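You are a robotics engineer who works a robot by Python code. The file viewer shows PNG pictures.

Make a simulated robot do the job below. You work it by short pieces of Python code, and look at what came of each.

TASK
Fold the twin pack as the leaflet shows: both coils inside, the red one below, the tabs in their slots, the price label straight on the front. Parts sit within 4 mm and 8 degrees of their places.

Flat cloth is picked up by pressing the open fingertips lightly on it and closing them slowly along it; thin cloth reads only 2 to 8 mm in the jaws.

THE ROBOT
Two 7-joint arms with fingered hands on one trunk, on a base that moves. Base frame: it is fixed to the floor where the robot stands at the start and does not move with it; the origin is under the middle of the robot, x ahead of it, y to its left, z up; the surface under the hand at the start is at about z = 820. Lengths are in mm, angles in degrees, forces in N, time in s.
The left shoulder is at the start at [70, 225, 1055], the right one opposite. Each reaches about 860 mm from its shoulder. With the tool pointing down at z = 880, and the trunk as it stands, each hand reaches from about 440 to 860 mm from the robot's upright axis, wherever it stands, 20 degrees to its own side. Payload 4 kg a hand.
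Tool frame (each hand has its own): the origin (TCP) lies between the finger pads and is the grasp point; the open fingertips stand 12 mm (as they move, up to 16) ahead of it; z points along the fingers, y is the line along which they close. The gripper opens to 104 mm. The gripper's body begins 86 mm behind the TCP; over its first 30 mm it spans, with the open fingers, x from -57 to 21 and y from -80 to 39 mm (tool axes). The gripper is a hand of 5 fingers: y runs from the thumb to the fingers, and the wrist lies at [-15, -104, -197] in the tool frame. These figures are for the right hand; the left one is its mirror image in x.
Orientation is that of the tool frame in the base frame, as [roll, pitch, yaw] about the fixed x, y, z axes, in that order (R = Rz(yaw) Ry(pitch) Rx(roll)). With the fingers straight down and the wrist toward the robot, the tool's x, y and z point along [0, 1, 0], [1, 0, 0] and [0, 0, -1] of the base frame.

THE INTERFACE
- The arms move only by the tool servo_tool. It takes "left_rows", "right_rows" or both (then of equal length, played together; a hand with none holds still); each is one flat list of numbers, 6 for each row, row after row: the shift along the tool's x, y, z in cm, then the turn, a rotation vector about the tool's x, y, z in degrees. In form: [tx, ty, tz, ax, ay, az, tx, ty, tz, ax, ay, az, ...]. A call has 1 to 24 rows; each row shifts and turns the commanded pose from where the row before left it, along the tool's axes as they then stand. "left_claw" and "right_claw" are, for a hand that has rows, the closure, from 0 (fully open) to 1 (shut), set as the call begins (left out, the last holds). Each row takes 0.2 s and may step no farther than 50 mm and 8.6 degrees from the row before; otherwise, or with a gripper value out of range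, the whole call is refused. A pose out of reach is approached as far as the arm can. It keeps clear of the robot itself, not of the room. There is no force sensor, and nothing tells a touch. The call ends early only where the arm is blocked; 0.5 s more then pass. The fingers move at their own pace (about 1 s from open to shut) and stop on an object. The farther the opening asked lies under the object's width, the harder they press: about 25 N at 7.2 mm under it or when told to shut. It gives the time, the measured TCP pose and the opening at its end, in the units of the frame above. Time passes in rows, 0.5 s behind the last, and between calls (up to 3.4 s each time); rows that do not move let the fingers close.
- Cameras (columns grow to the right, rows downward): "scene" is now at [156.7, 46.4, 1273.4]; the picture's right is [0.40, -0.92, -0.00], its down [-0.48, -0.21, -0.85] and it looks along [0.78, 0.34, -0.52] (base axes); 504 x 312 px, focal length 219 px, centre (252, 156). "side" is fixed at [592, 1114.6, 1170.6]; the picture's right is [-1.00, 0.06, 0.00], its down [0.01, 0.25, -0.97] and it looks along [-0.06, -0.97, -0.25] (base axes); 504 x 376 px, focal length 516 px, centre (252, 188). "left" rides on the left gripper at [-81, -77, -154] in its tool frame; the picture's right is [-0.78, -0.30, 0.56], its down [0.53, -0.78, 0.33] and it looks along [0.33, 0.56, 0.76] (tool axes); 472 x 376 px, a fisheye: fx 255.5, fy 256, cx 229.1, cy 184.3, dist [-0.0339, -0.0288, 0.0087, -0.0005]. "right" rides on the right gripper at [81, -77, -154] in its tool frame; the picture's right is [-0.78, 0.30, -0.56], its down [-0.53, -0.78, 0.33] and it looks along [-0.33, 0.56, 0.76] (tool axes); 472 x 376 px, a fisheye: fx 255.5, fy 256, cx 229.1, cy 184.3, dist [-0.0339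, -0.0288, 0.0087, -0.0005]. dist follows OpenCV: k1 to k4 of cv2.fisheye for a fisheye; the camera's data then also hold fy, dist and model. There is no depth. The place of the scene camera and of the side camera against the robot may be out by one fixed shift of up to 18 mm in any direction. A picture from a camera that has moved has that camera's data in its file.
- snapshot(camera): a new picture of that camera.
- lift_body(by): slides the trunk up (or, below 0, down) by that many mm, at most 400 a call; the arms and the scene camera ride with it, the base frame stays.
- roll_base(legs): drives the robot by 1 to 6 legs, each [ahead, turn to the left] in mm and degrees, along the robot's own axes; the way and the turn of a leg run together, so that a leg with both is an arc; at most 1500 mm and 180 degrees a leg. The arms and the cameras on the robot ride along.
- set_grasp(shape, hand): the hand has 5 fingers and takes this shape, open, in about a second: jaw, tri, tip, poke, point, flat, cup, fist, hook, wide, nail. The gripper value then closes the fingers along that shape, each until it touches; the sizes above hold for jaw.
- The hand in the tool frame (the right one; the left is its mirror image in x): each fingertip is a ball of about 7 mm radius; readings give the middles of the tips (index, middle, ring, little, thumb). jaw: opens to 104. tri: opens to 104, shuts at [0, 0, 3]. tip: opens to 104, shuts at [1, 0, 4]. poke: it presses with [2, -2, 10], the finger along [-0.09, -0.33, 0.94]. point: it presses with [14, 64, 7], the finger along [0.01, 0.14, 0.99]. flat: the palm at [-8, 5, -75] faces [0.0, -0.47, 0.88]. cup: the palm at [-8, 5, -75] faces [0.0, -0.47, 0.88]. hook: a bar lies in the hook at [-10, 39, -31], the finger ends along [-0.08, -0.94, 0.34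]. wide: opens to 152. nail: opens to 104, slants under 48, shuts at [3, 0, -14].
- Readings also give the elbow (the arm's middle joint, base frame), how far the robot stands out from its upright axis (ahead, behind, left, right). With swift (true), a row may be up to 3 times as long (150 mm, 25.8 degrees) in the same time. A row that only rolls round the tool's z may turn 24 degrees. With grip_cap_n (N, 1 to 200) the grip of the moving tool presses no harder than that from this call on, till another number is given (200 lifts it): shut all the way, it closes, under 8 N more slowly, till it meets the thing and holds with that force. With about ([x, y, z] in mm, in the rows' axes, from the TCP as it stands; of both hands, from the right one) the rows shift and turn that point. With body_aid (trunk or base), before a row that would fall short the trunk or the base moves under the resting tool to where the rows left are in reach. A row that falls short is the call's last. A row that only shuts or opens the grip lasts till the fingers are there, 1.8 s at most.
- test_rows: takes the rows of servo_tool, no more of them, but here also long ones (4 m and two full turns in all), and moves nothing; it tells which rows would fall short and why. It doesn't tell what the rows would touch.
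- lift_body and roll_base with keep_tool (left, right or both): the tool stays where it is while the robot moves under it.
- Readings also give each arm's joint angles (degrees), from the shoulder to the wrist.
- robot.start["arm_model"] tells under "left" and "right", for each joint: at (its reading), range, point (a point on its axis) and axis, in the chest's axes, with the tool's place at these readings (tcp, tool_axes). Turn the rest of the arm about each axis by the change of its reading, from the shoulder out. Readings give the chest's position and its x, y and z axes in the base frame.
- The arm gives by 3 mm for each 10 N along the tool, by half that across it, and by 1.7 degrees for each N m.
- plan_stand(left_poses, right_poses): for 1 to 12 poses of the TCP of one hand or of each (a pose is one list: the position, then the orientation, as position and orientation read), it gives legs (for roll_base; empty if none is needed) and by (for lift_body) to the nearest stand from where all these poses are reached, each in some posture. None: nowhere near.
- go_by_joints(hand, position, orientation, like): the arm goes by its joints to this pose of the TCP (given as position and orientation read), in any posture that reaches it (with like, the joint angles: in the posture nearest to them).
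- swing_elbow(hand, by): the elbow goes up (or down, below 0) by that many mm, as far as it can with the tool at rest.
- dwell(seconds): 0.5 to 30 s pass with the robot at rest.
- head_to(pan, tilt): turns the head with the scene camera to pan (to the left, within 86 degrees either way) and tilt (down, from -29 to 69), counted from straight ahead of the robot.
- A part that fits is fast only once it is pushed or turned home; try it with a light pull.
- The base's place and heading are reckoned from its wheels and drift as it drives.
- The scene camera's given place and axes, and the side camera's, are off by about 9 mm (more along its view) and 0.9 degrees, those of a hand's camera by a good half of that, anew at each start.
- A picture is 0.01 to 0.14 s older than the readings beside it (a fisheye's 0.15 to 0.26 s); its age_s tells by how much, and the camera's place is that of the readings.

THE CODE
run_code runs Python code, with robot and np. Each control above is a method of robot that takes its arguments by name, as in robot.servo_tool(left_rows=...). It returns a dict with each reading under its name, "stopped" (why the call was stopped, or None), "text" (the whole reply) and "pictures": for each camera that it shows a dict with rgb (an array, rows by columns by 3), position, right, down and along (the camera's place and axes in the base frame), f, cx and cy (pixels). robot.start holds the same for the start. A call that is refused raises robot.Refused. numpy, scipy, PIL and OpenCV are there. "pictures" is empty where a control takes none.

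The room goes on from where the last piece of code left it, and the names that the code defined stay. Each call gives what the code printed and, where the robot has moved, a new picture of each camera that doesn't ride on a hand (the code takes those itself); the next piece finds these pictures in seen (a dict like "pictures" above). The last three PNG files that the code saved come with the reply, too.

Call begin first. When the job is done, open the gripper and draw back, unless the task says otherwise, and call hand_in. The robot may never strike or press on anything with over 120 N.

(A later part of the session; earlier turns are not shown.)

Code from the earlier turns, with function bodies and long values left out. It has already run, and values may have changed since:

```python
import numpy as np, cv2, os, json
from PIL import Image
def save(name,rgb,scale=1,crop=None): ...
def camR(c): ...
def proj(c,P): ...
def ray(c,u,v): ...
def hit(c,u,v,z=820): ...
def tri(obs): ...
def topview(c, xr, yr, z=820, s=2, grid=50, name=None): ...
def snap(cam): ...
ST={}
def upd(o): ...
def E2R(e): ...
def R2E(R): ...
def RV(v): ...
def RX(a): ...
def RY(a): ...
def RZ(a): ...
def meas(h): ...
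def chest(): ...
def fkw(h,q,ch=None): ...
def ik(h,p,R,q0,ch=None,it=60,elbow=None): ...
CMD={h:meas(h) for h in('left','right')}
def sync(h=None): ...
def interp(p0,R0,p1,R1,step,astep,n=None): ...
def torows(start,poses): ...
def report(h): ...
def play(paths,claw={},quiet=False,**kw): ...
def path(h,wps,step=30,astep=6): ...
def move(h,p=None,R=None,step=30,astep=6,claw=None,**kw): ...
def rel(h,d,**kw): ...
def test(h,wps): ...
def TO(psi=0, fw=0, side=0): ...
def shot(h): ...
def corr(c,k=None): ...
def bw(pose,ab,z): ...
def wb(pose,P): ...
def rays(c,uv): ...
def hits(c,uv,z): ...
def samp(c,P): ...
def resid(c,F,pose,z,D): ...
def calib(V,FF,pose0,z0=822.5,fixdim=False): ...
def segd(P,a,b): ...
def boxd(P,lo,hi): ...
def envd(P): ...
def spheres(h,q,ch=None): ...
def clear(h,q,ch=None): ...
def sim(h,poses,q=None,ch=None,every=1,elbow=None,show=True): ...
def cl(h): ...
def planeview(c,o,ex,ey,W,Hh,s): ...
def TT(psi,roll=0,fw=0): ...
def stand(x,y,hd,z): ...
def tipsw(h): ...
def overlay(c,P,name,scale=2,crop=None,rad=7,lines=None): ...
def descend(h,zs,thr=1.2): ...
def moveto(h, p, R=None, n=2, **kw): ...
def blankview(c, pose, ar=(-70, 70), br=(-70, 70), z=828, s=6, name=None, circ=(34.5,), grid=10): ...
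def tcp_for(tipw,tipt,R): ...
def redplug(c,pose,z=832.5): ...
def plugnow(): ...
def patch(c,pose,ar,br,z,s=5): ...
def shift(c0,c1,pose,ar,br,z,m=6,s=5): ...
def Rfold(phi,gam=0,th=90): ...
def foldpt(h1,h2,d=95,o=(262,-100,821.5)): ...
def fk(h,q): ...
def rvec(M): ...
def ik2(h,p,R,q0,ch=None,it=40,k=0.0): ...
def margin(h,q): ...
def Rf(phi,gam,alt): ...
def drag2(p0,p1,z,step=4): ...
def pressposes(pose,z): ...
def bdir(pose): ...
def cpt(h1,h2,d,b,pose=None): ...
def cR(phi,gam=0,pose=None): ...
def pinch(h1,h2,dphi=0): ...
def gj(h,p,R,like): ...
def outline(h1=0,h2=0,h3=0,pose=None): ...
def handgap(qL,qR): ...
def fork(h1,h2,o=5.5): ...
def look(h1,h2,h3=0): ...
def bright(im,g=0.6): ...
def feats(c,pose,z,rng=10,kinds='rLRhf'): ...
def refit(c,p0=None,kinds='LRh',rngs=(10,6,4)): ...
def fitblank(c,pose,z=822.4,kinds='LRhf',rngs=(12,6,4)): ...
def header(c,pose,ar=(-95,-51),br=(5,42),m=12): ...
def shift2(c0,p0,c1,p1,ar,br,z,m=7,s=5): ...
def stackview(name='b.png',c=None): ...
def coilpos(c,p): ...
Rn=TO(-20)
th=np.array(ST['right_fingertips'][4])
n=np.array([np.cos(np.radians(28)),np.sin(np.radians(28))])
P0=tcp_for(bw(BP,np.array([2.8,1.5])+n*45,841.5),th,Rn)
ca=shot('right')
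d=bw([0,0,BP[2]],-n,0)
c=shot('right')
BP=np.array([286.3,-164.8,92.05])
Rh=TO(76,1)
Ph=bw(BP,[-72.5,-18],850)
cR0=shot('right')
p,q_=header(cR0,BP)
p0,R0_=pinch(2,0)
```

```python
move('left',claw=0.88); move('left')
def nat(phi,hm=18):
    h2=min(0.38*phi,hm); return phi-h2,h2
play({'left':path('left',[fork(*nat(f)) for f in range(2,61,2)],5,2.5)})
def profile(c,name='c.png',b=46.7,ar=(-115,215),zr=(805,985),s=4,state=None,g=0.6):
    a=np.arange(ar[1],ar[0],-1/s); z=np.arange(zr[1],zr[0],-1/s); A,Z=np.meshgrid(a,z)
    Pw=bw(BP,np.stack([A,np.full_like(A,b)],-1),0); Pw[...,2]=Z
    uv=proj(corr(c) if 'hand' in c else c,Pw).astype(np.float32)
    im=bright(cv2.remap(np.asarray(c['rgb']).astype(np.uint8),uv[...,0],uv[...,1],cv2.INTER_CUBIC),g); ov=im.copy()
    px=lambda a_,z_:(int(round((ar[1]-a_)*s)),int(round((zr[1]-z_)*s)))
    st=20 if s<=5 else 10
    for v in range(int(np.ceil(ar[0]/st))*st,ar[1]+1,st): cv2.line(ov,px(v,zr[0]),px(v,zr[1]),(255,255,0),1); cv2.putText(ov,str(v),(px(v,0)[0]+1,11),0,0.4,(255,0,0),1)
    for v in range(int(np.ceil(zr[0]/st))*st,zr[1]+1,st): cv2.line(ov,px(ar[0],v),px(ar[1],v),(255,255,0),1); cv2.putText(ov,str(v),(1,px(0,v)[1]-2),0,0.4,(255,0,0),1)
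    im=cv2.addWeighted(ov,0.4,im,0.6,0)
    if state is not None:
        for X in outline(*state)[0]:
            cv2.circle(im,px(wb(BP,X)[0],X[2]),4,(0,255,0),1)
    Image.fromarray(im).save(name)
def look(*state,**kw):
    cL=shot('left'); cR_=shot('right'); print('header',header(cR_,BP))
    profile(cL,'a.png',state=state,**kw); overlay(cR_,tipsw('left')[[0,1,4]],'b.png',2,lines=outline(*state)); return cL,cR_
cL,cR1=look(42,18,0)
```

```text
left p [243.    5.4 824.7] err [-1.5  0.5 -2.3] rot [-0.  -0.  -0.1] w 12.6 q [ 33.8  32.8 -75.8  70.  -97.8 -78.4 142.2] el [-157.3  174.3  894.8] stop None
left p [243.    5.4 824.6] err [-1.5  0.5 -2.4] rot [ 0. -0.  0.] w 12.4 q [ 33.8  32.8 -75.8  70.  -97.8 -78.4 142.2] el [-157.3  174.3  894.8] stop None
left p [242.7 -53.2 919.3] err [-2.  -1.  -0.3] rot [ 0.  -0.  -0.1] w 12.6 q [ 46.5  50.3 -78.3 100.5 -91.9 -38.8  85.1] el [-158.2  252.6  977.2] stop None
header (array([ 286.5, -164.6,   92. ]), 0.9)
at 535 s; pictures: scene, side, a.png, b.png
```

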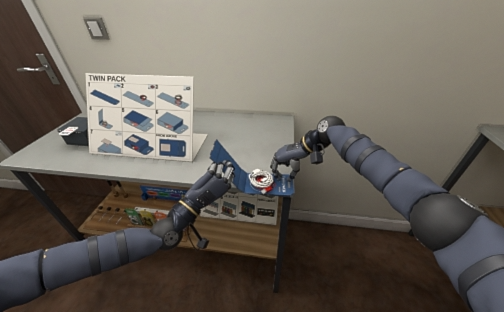

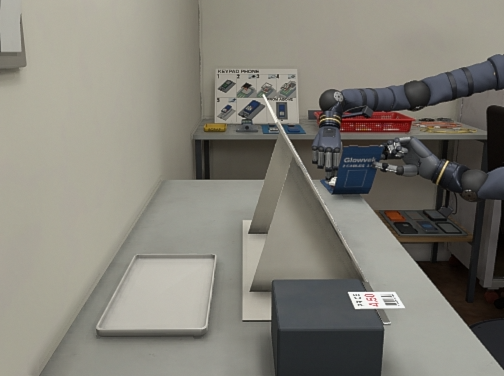

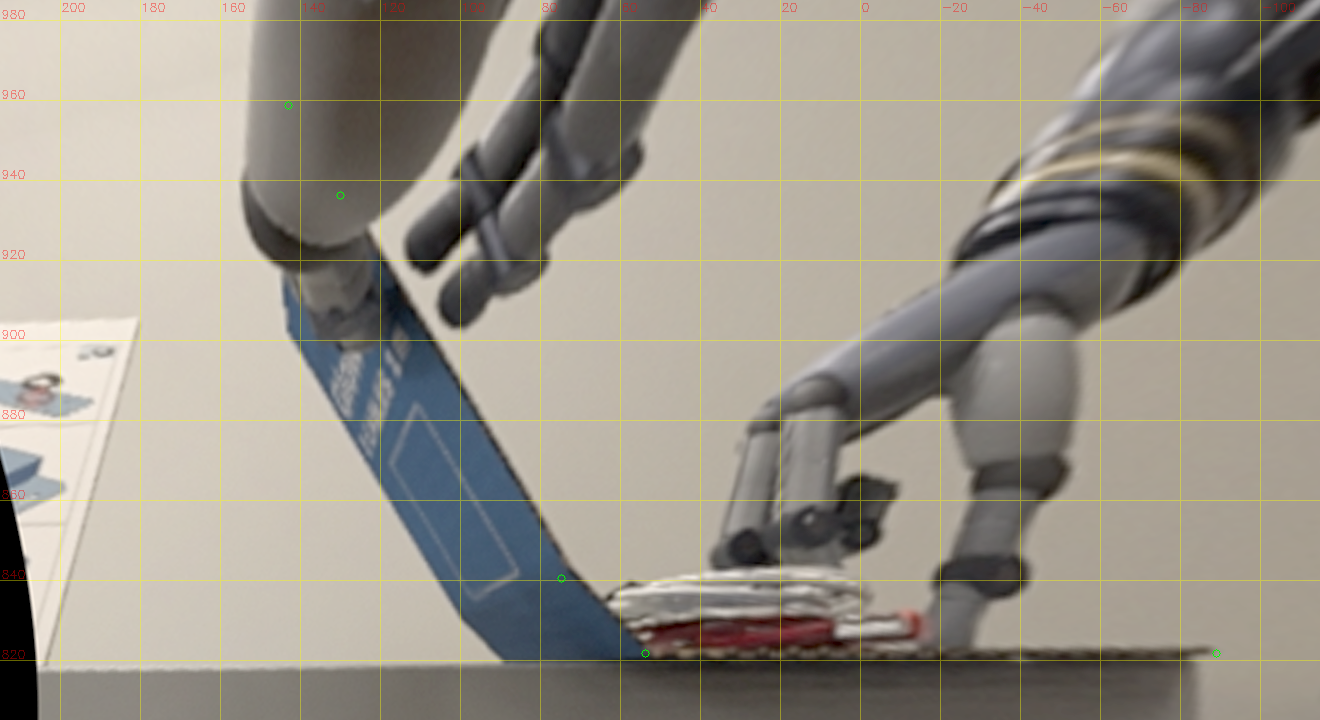

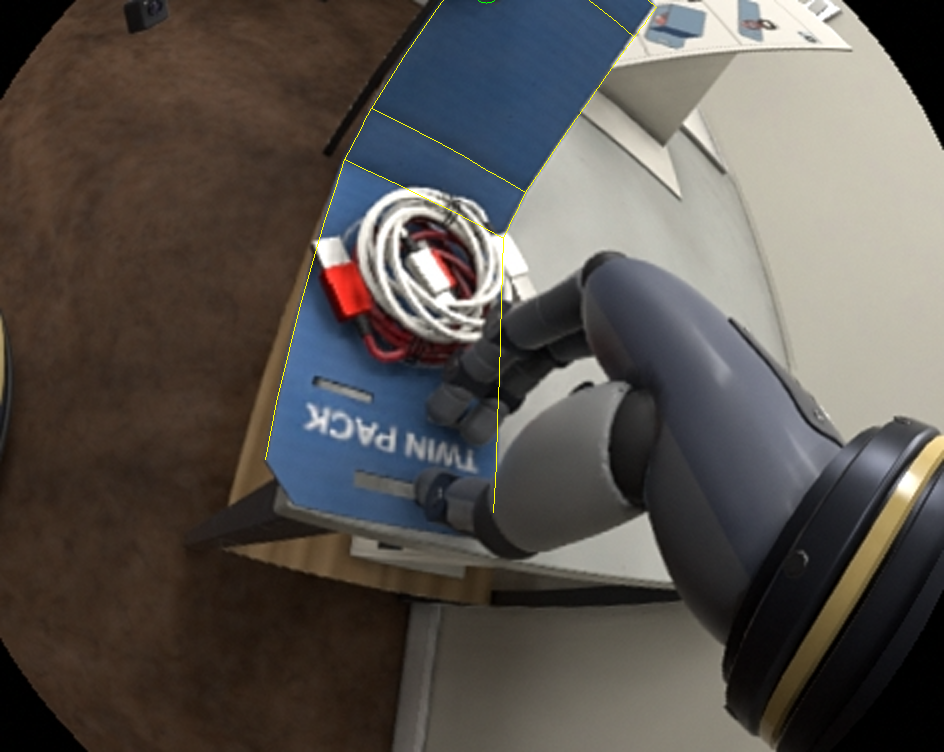

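```python
play({'left':path('left',[fork(*nat(f,15)) for f in range(62,107,2)],5,2.5)})
cL,cR1=look(91,15,0)
```

```text
left p [ 246.4 -143.1  931.4] err [-1.6 -0.7 -1.6] rot [-0.   0.  -0.1] w 12.7 q [  77.2   41.4 -103.   109.8  -23.6  -35.7    2.1] el [ -70.8  215.6 1069.1] stop None
header (array([ 286.5, -164.8,   92. ]), 0.9)
at 541 s; pictures: scene, side, a.png, b.png
```

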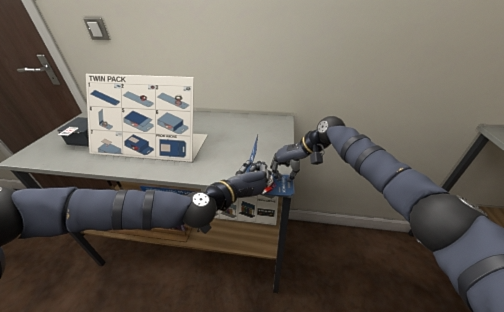

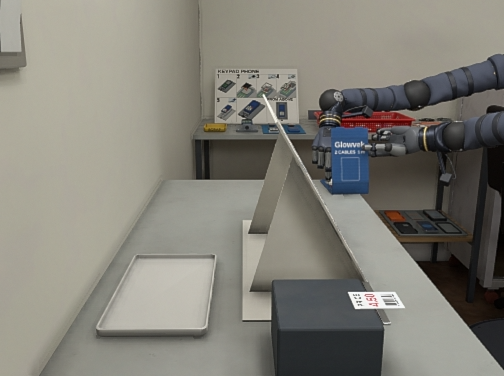

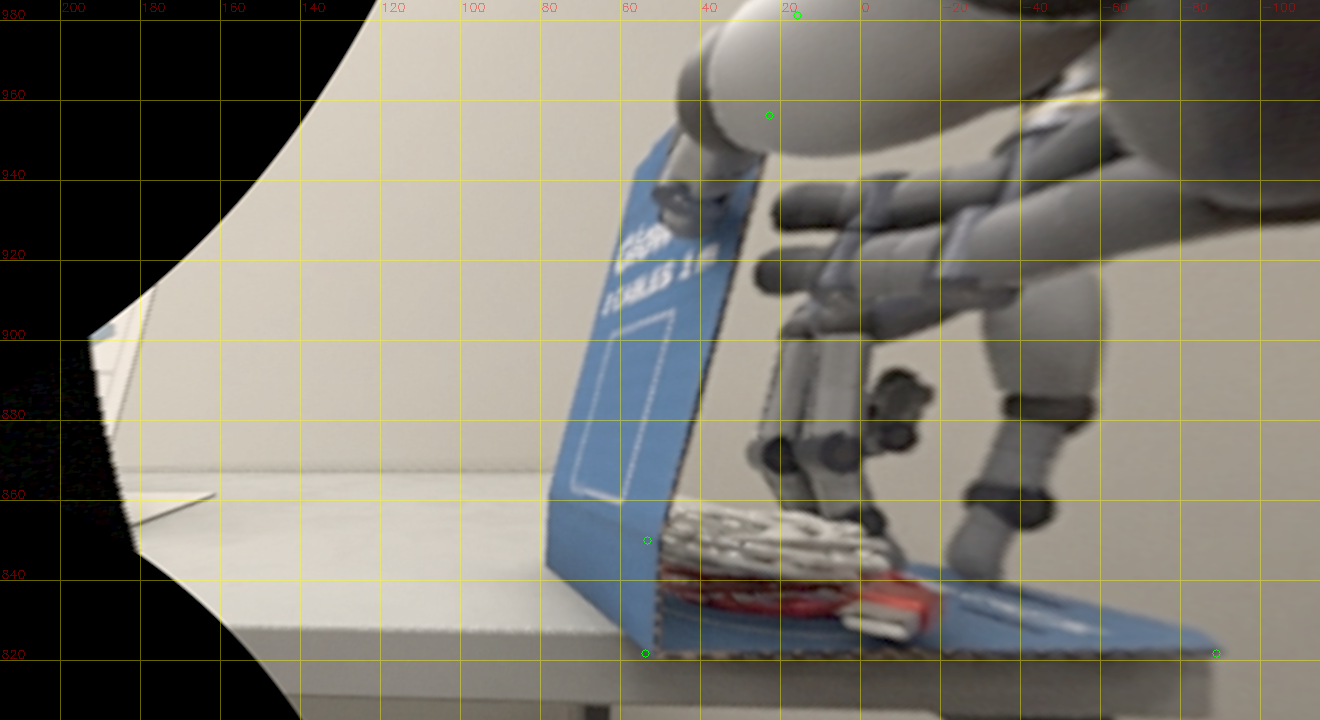

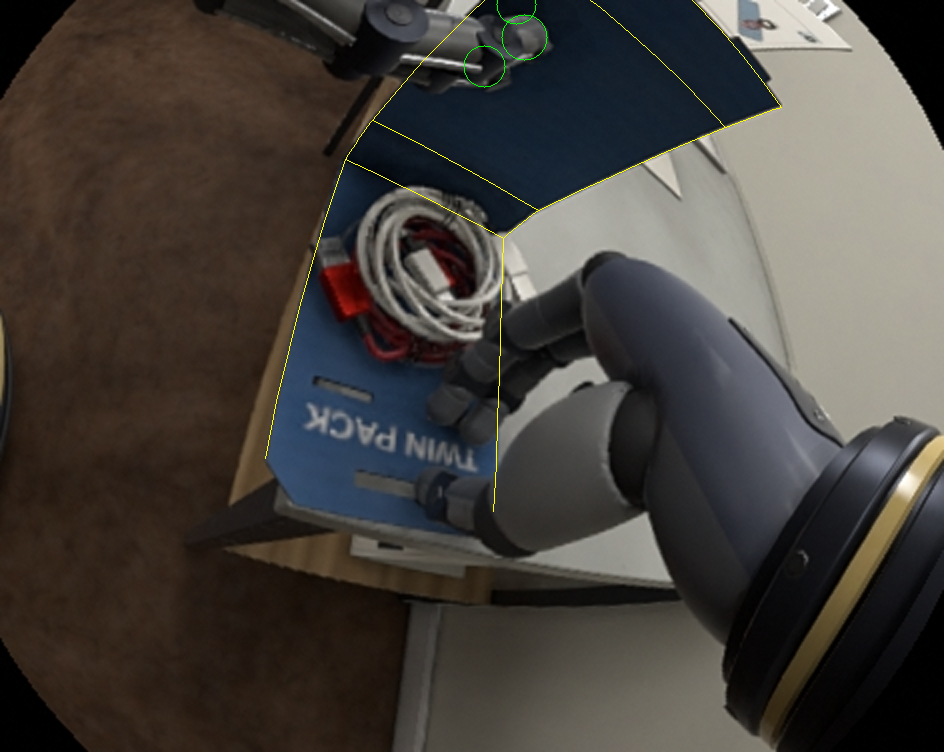

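```python
play({'left':path('left',[fork(*nat(f,14)) for f in range(108,122,2)],5,2.5)})
cL=shot('left'); profile(cL,'c.png',state=(106,14,0),ar=(-115,120))
upd(robot.dwell(seconds=2))
back=[pinch(106-20*t,14-14*t) for t in np.linspace(0,1,14)]
play({'left':path('left',back,5,2.5)},{'left':0.7})
cL,cR1=look(86,0,0,ar=(-115,120))
```

```text
left p [ 248.5 -169.9  920.7] err [-0.4 -1.  -1.6] rot [ 0.  -0.  -0.1] w 12.9 q [  85.8   33.  -112.4  108.4   -9.4  -42.9  -11.1] el [ -37.8  178.5 1106.3] stop None
left p [ 245.3 -105.   936.8] err [-1.3 -0.7 -0.9] rot [ 0.1  0.2 -0.2] w 30.7 q [ 57.2  48.3 -83.2 108.1 -52.5 -26.8  31.2] el [-127.3  247.3 1009.1] stop None
header (array([ 286.5, -164.8,   92. ]), 0.9)
at 553 s; pictures: scene, side, c.png, a.png, b.png
```

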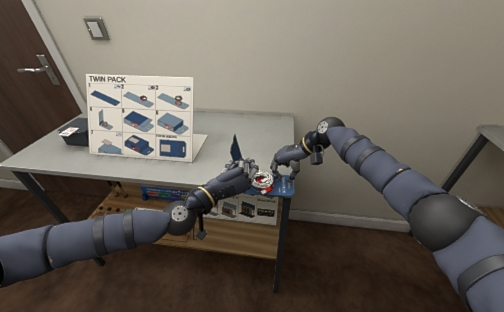

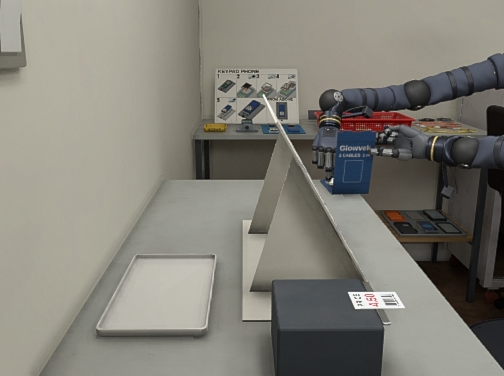

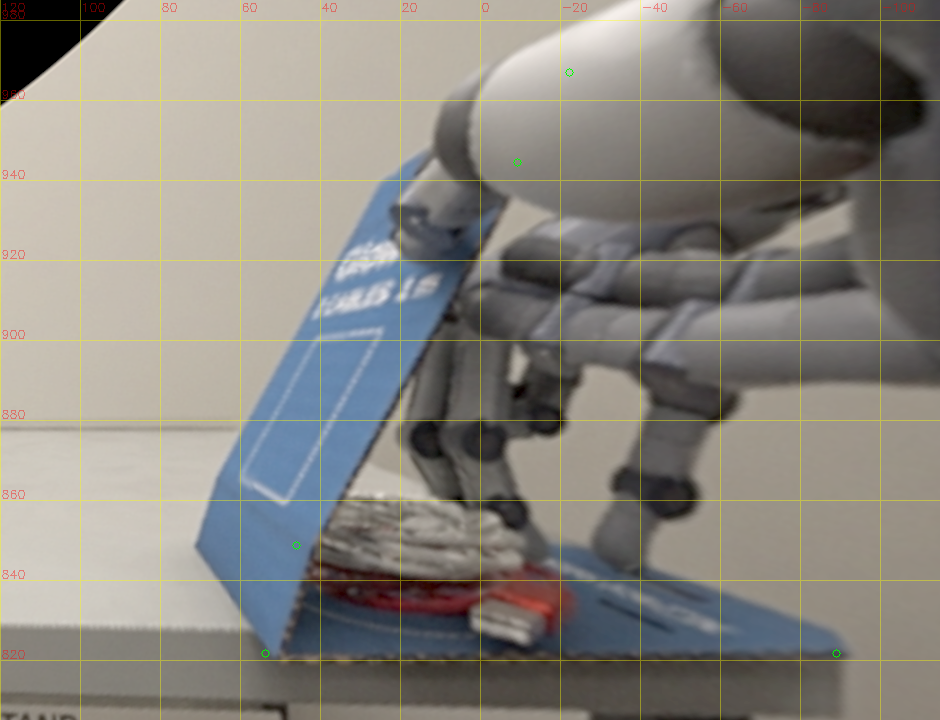

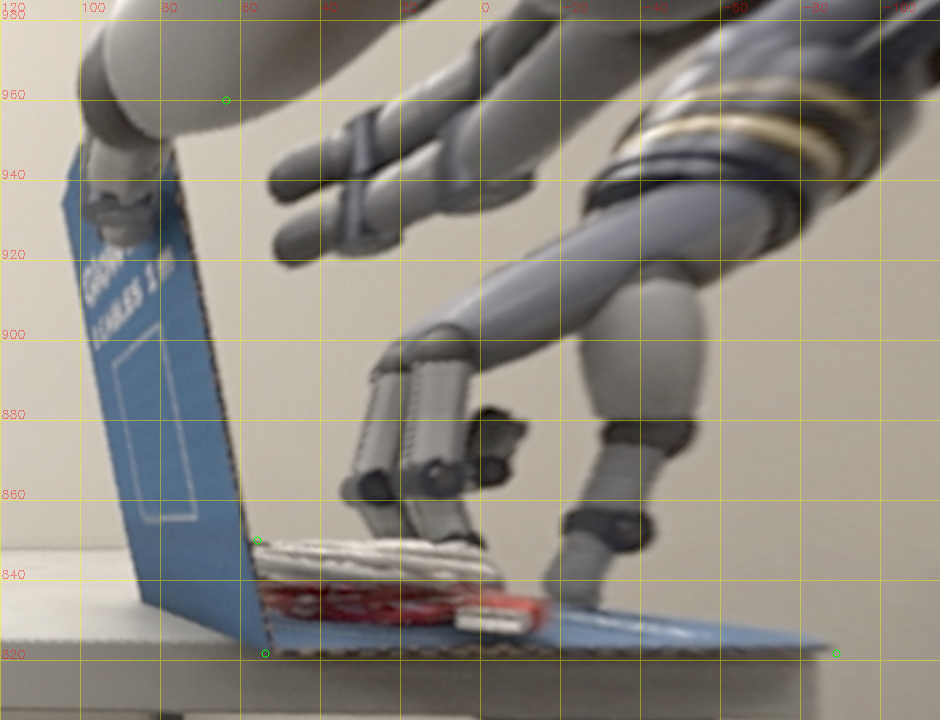

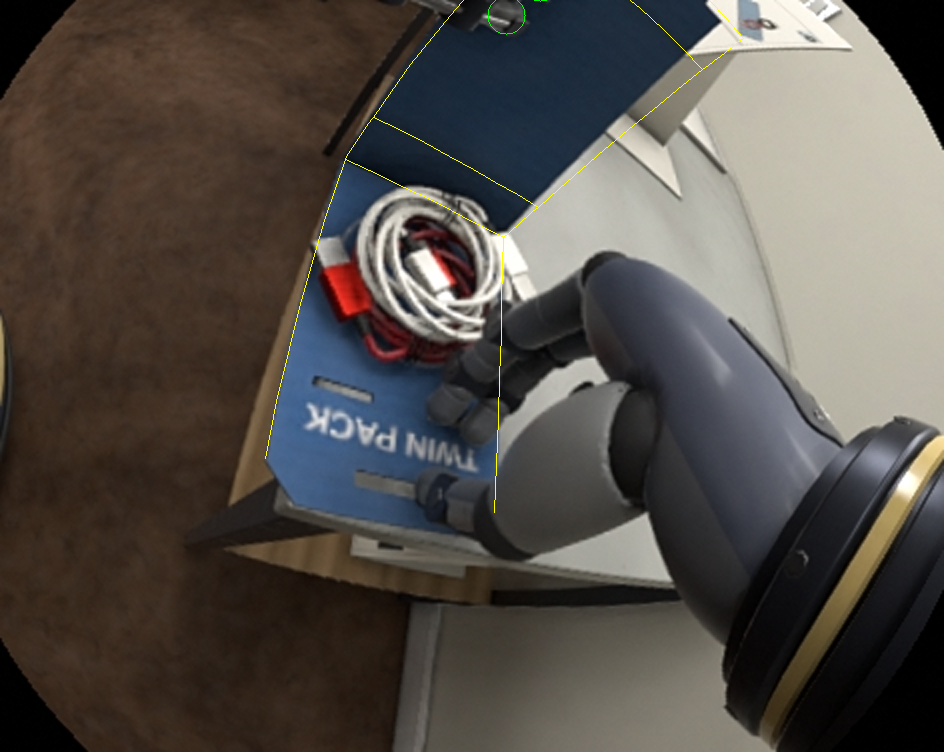

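```python
back=[pinch(86-22*t,0) for t in np.linspace(0,1,10)]
play({'left':path('left',back,5,2.5)},{'left':0.55})
upd(robot.dwell(seconds=2))
cL,cR1=look(64,0,0,ar=(-115,160))
```

```text
left p [242.7 -60.2 924.9] err [-2.4  1.3 -1.3] rot [-0.2 -0.  -0.1] w 45.9 q [ 43.5  49.6 -73.2 101.7 -91.  -33.4  79.5] el [-164.1  246.4  974.2] stop None
header (array([ 286.5, -164.8,   92. ]), 0.9)
at 559 s; pictures: scene, side, a.png, b.png
```

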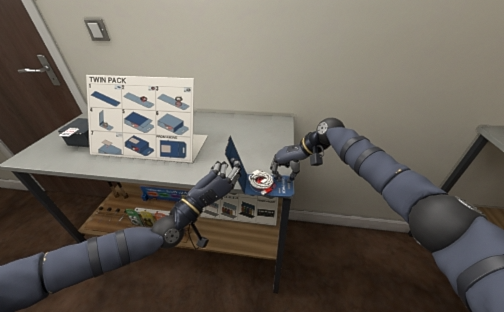

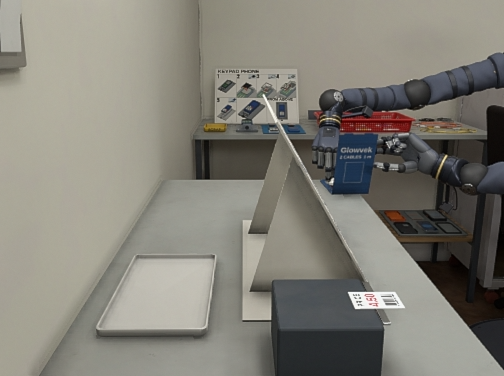

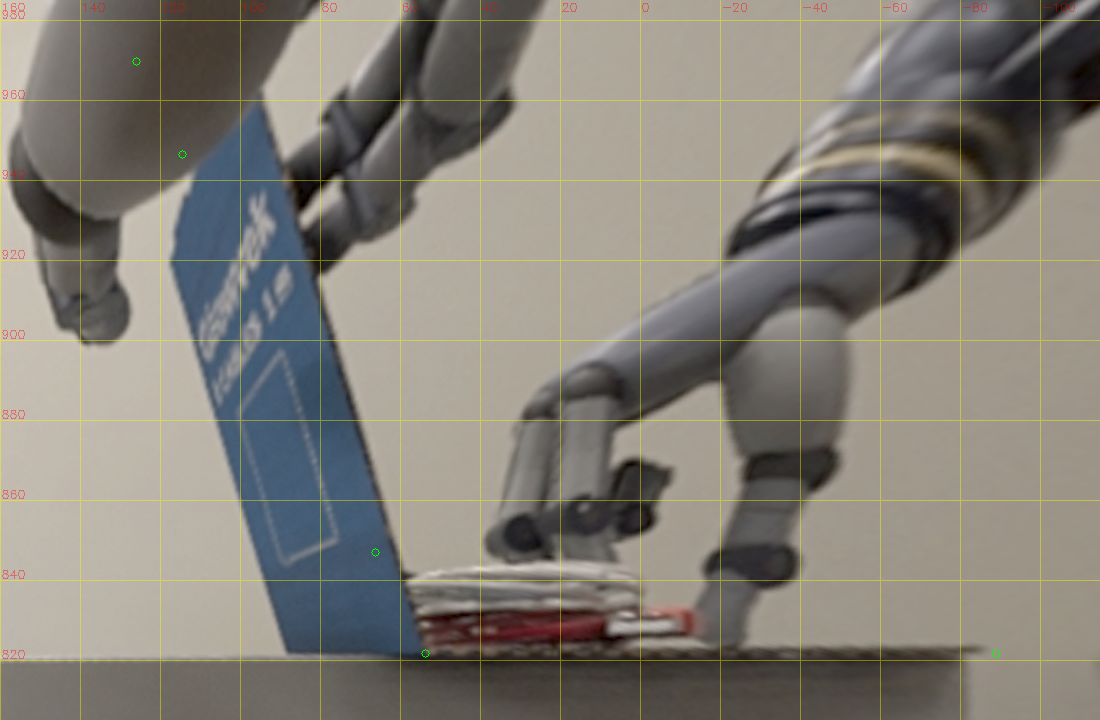

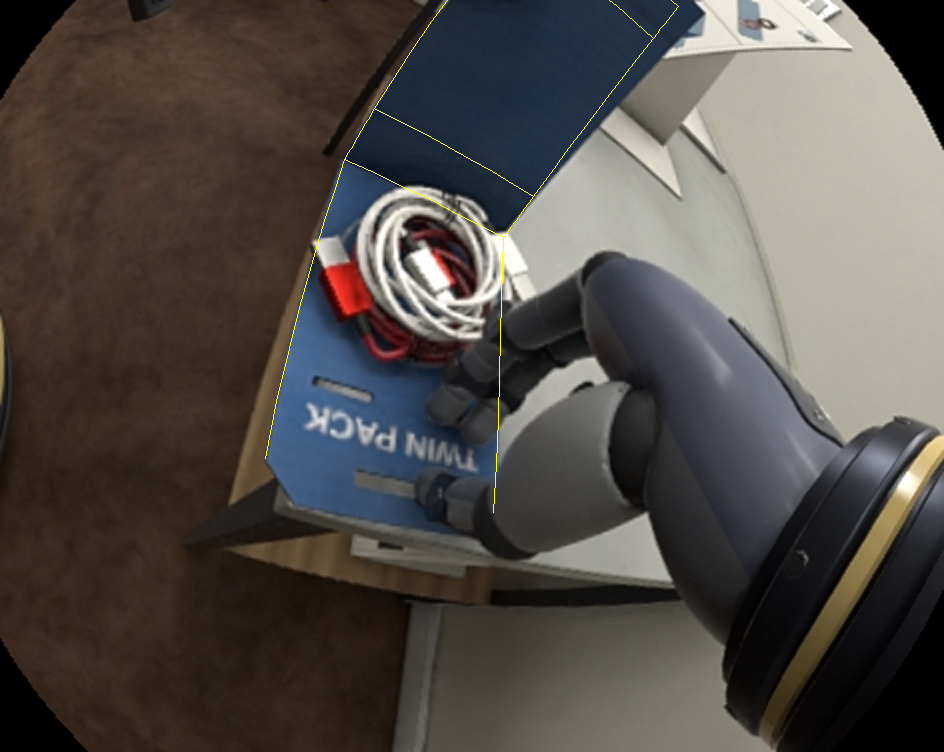

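```python
play({'left':path('left',[pinch(64+14*t,0) for t in np.linspace(0,1,7)],5,2.5)},{'left':0.7})
rel('right',[0,0,8],step=3); rel('right',[0,-25,35],step=8)
move('right',CMD['right'][0]+[0,-40,20],claw=0.0,step=15); move('right'); print(ST['right_fingertips'])
fmR=np.mean(np.array(ST['right_fingertips'])[:2],0)
Rh=TO(82,28); Ph=tcp_for(bw(BP,[-88,-2],829),fmR,Rh); print(Ph)
wps=[(Ph+[0,-10,50],Rh),(Ph,Rh)]
sim('right',path('right',wps)); test('right',wps)
```

```text
left p [244.7 -86.  933.9] err [-1.3  2.3 -1.5] rot [ 0.  -0.1 -0. ] w 31.5 q [ 47.8  48.7 -74.  106.  -69.2 -25.   48.3] el [-148.6  246.7  984.2] stop None
right p [ 307.7 -236.7  836.9] err [ 1.1 -1.  -1.6] rot [-0.2  0.   0. ] w 17.1 q [ 71.7  10.  -63.   40.2  90.6 -66.4 -54.7] el [  13.1 -472.2 1039.8] stop None
right p [ 306.  -262.2  872.7] err [-0.6 -1.5 -0.8] rot [-0.2  0.   0. ] w 16.6 q [ 73.4  14.5 -61.7  45.7  90.8 -70.  -52.1] el [  12.  -501.9 1049.8] stop None
right p [ 306.4 -302.3  893.5] err [-0.2 -1.6 -0. ] rot [-0.1 -0.1 -0. ] w 95.6 q [ 74.   19.2 -59.8  48.5  91.8 -73.5 -53.1] el [   6.9 -526.5 1059.1] stop None
right p [ 306.9 -301.9  893.7] err [ 0.3 -1.2  0.2] rot [-0.2  0.   0. ] w 98.6 q [ 74.1  19.  -59.8  48.2  91.8 -73.6 -53.2] el [   9.5 -524.8 1056.8] stop None
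[[8.2, 58.8, 2.9], [-8.7, 58.9, 4.0], [-25.6, -6.7, -54.9], [-36.2, -7.7, -62.2], [-0.2, -59.3, 2.3]]
[ 283.7 -305.7  804.4]
right q [ 55.9  20.7 -44.1  41.8 111.3 -70.  -86.1] ikerr 0.0 elbow [ -31.2 -539.3  970.3] {'leaf': (345, 'fing'), 'wall': (413, 'palm'), 'table': (29, 'fing'), 'disp': (777, 'fing')}
every row is in reach
right fingertips at the last pose, as now bent (base frame): [[283.0, -253.0, 829.0], [300.0, -255.0, 828.0], [304.0, -342.0, 849.0], [315.0, -348.0, 855.0], [277.0, -357.0, 774.0]]
at 566 s; pictures: scene, side
```

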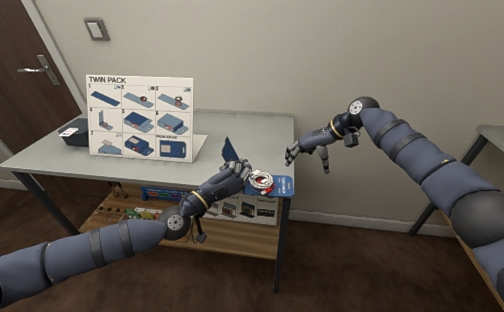

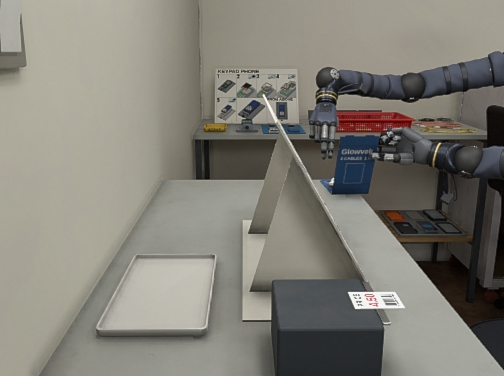

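```python
move('right',Ph+[0,-5,45],Rh,step=15,grip_cap_n=200); c=shot('right'); p,q_=header(c,BP); print(p,q_); save('c.png',c['rgb'],2)
moveto('right',Ph+[0,0,12],step=8); print(wb(BP,tipsw('right')[[0,1]]),tipsw('right')[[0,1],2])
for dz in (6,3,2,2,2,2):
    rel('right',[0,0,-dz],quiet=True); print(meas('right')[0]-CMD['right'][0],wb(BP,tipsw('right')[[0,1]]).ravel(),tipsw('right')[[0,1],2])
cL,cR1=look(77,0,0,ar=(-125,120))
```

```text
right p [ 283.9 -310.9  848.7] err [ 0.2 -0.2 -0.7] rot [ 0.2 -0.4  0.2] w 98.6 q [ 57.9  24.2 -44.9  48.4 112.1 -70.5 -80.1] el [ -31.2 -556.4  982.8] stop None
[ 287.4 -162.8   92. ] 0.77
right p [ 284.3 -306.   816.1] err [ 1.  -0.7 -1. ] rot [-0.  -0.3  0.2] w 98.6 q [ 56.5  21.6 -44.4  43.6 111.5 -70.1 -84.6] el [ -31.7 -542.9  976.6] stop None
[[-87.1   6.1]
 [-89.4 -10.6]] [841.1 840.3]
[ 0.9 -0.6 -0.6] [-87.    6.3 -89.3 -10.4] [835.5 834.7]
[ 1.  -1.1 -0.8] [-87.5   6.3 -89.8 -10.5] [832.3 831.5]
[ 0.9 -1.7  0.6] [-88.1   6.3 -90.4 -10.5] [831.7 830.9]
[ 1.1 -1.4 -1.6] [-87.9   6.1 -90.4 -11.4] [827.7 827.4]
[ 0.4 -0.5  1.3] [-86.9   6.9 -89.6 -10.5] [828.4 828. ]
[ 1.7 -0.1  2.1] [-85.5   6.4 -87.6 -10.4] [827.6 828.5]
header (array([ 287.1, -163.6,   92. ]), 0.56)
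at 574 s; pictures: scene, side, c.png, a.png, b.png
```

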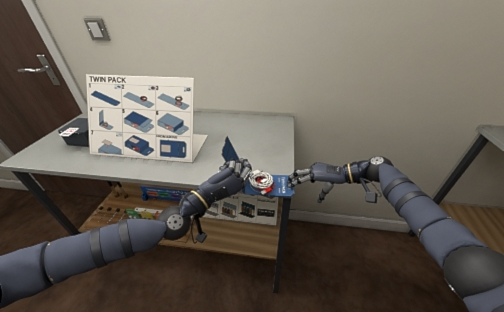

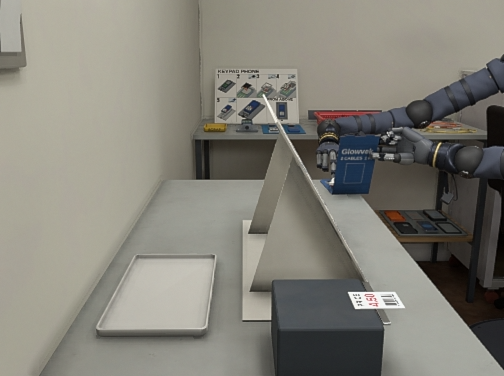

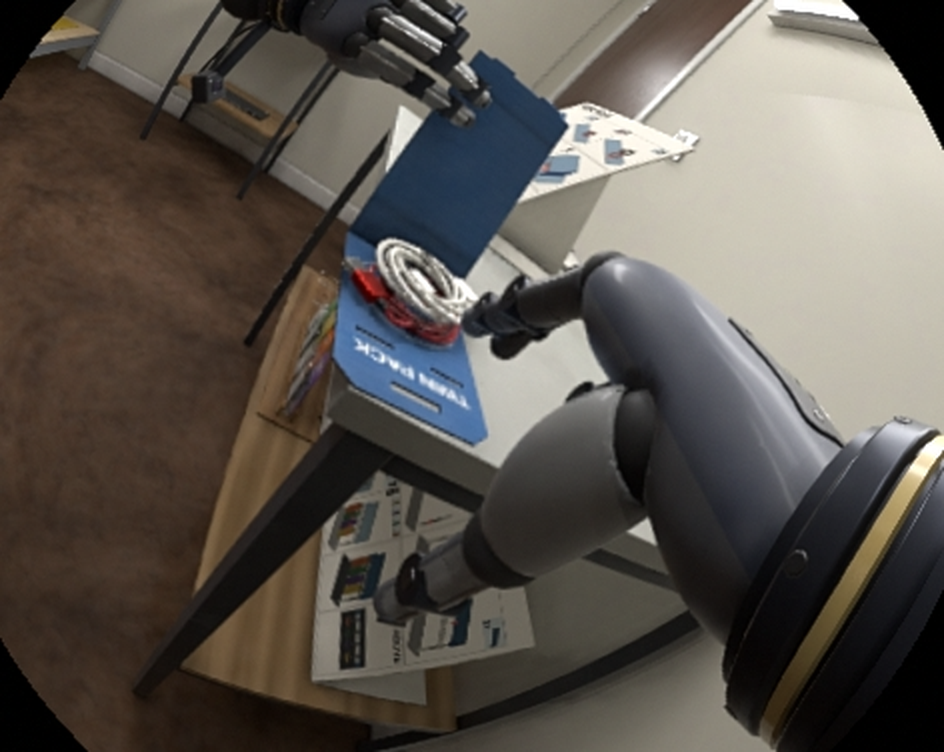

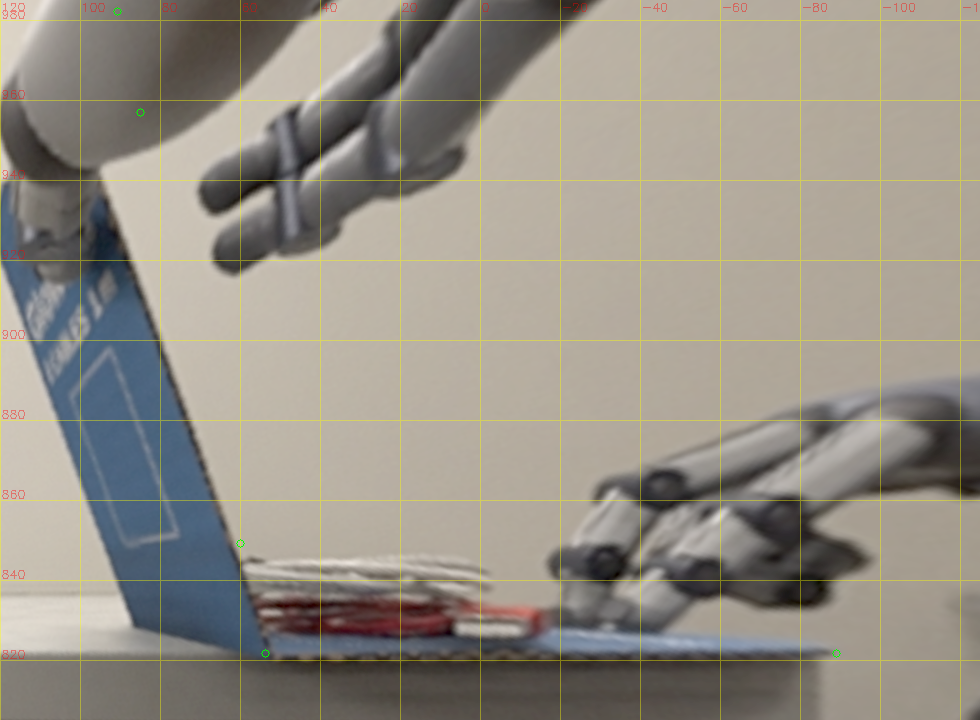

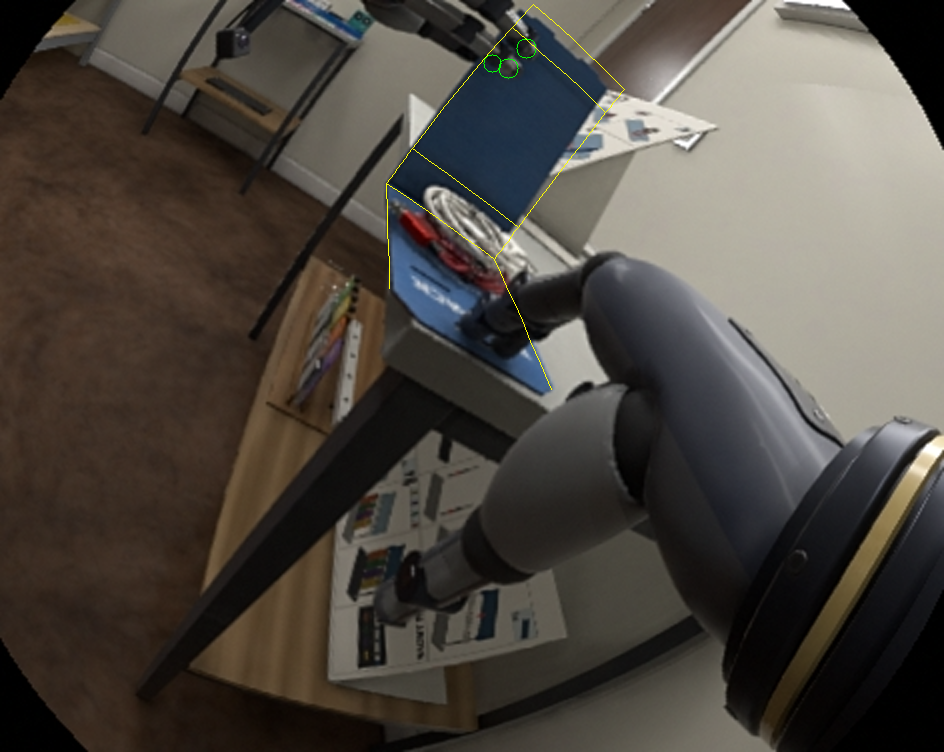

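```python
play({'left':path('left',[pinch(78-10*t,0) for t in np.linspace(0,1,5)],5,2.5)},{'left':0.5})
ims=[]
for k in range(3):
    cL=shot('left'); profile(cL,'t.png',state=(70,0,0),ar=(30,140),zr=(810,960)); ims.append(np.array(Image.open('t.png')))
    if k<2: upd(robot.dwell(seconds=8))
save('a.png',np.hstack(ims))
```

```text
left p [244.8 -68.1 928.7] err [-0.5  0.8 -0.8] rot [ 0.  -0.  -0.1] w 52.0 q [ 43.   49.1 -70.9 103.  -87.1 -28.9  71.6] el [-164.8  248.8  969.7] stop None
at 594 s; pictures: scene, side, t.png, a.png
```

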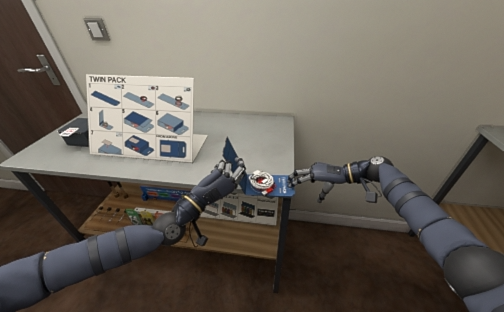

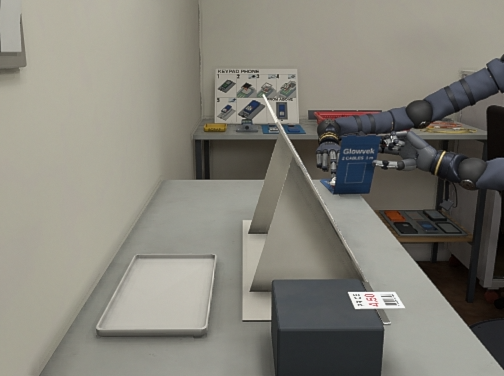

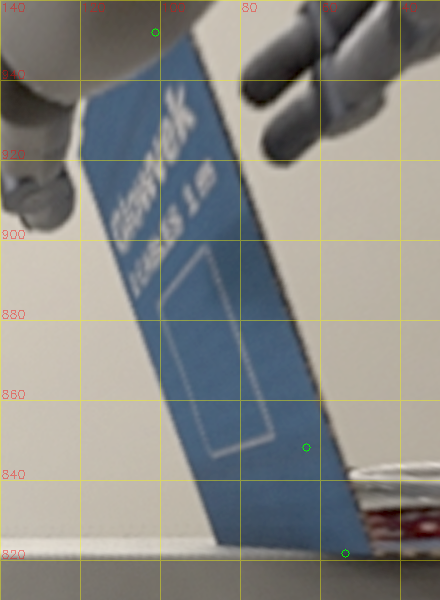

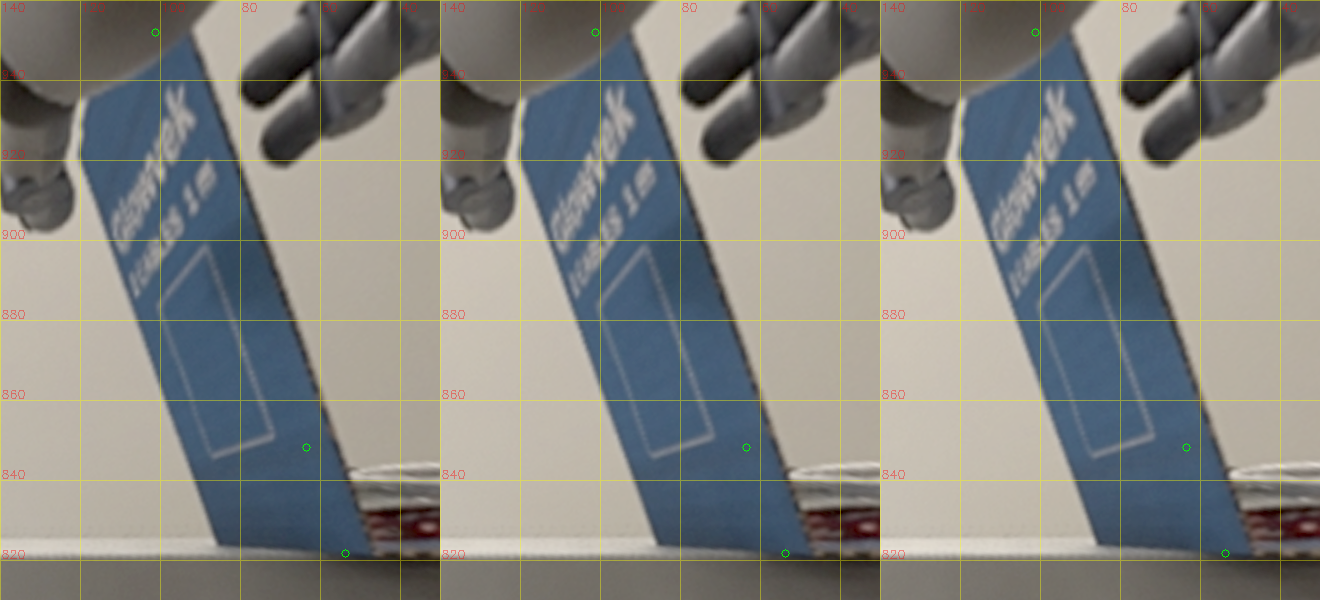

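```python
report('right'); print(wb(BP,tipsw('right')[[0,1]]),tipsw('right')[[0,1],2])
cL,cR2=look(71,0,0,ar=(-125,120))
save('c.png',np.hstack([cR1['rgb'][70:230,170:310],cR2['rgb'][70:230,170:310]]),5)
```

```text
right p [ 284.1 -304.9  803.2] err [0.8 0.4 3.1] rot [ 0.6 -0.1  0.2] w 100.7 q [ 56.1  20.2 -43.8  40.5 111.8 -70.5 -87.2] el [ -31.3 -534.9  968.4] stop None
[[-89.7   7. ]
 [-89.  -10.6]] [826.  828.6]
header (array([ 285.5, -169. ,   92. ]), 0.58)
at 595 s; pictures: scene, side, a.png, b.png, c.png
```

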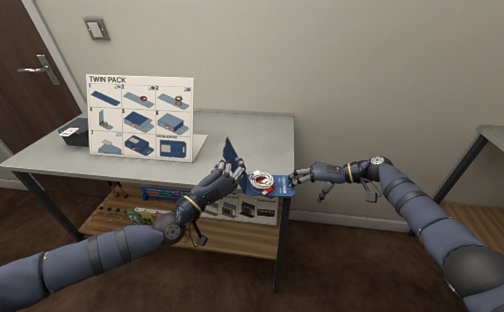

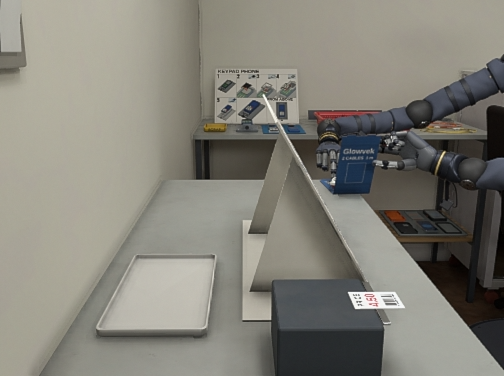

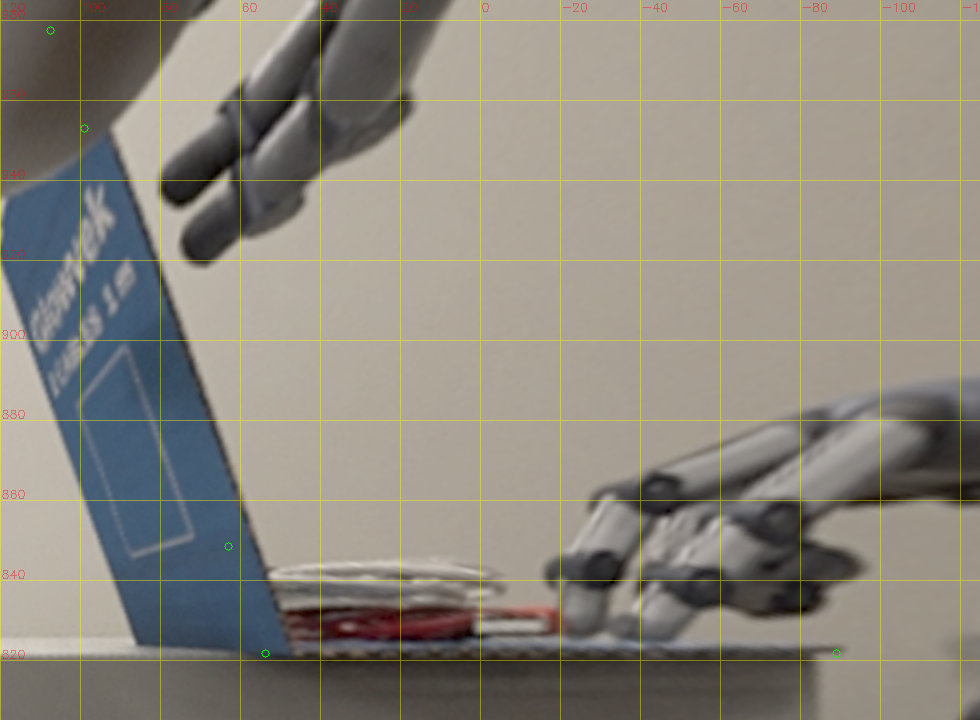

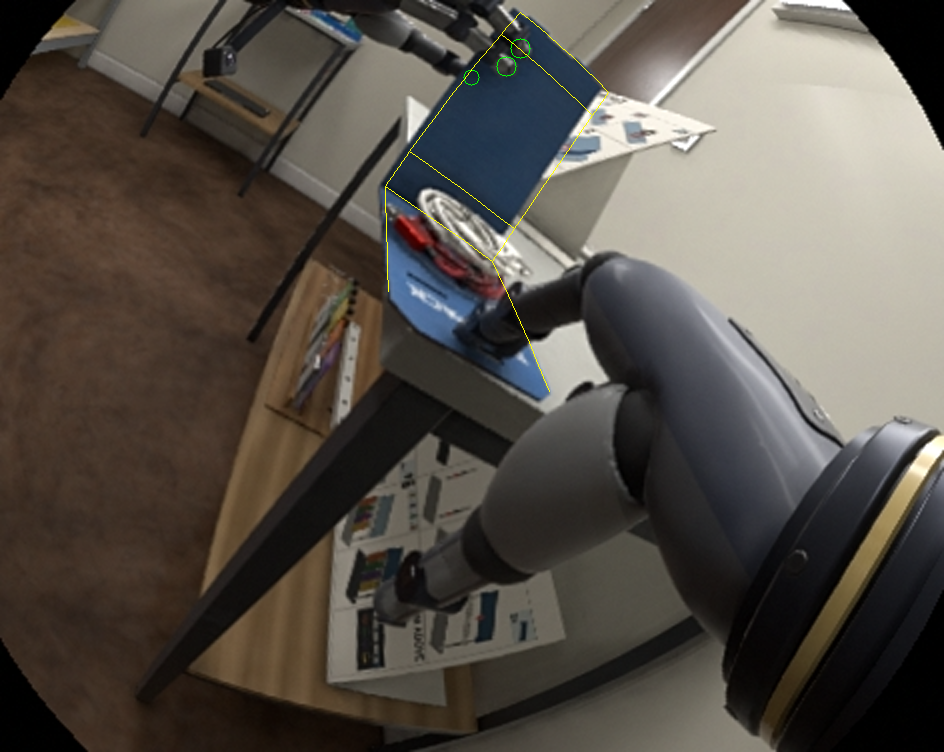

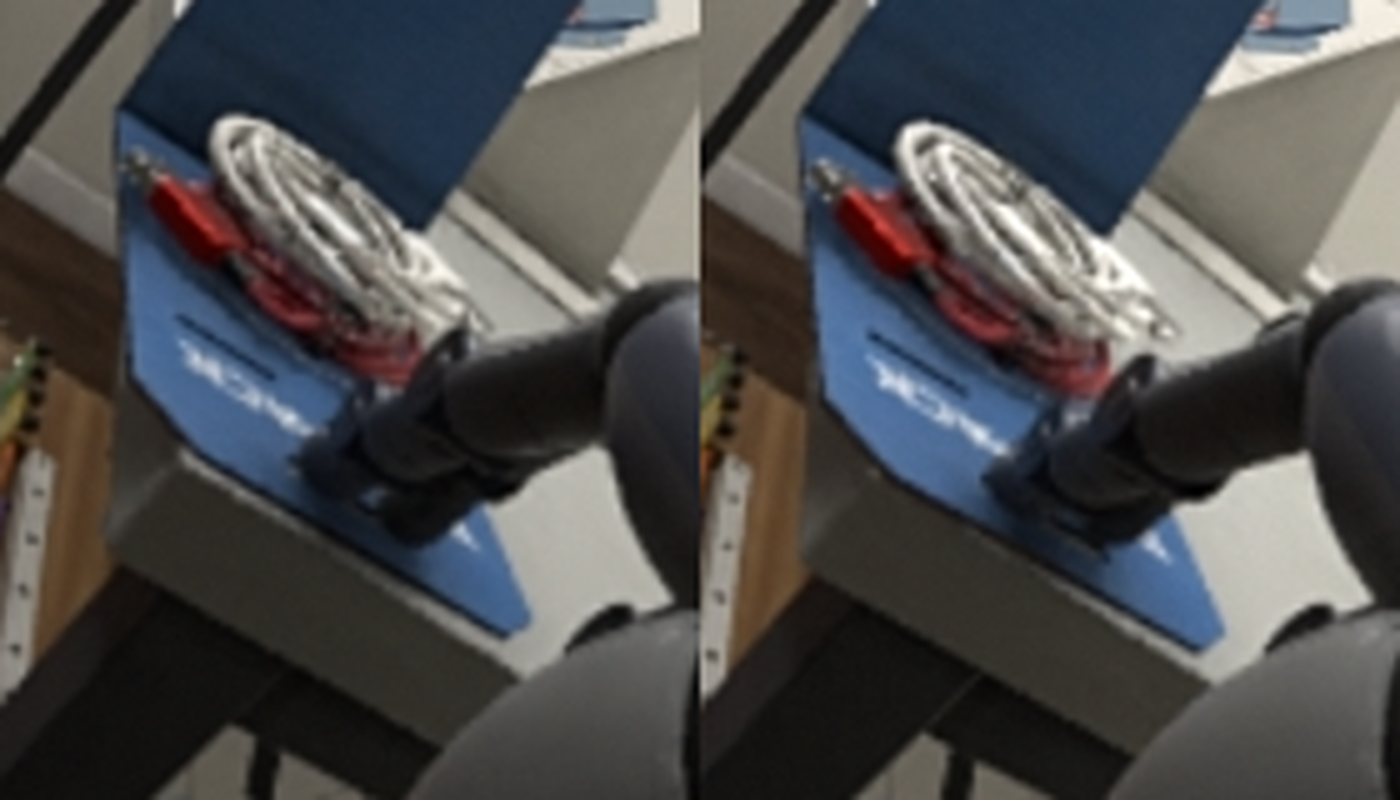

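```python
BP=np.array([285.6,-169.6,92.0]); PD,PB=94,36.5
play({'left':path('left',[pinch(71,0)],5,2.5)},{'left':0.86}); move('left')
play({'left':path('left',[fork(71+19*t,11*t,6*min(1,4*t)) for t in np.linspace(0,1,13)],5,2.5)})
cL,cR2=look(90,11,0,ar=(-125,120))
```

```text
left p [244.9 -77.  934.3] err [-1.   0.4 -3. ] rot [ 0.1  0.1 -0. ] w 18.8 q [ 44.   48.8 -70.4 104.8 -79.9 -26.3  62.5] el [-158.7  247.9  972.1] stop None
left p [244.8 -77.  934.2] err [-1.1  0.4 -3.1] rot [ 0.1  0.1 -0. ] w 14.0 q [ 44.   48.8 -70.4 104.8 -79.9 -26.4  62.6] el [-160.9  246.   972.4] stop None
left p [ 245.9 -141.2  940.2] err [-2.2 -0.2 -0.9] rot [ 0.  -0.5  0.1] w 14.2 q [ 70.8  42.8 -96.1 109.6 -28.1 -33.6   4.7] el [ -81.2  222.1 1049.7] stop None
header (array([ 285.6, -170. ,   92. ]), 0.58)
at 601 s; pictures: scene, side, a.png, b.png
```

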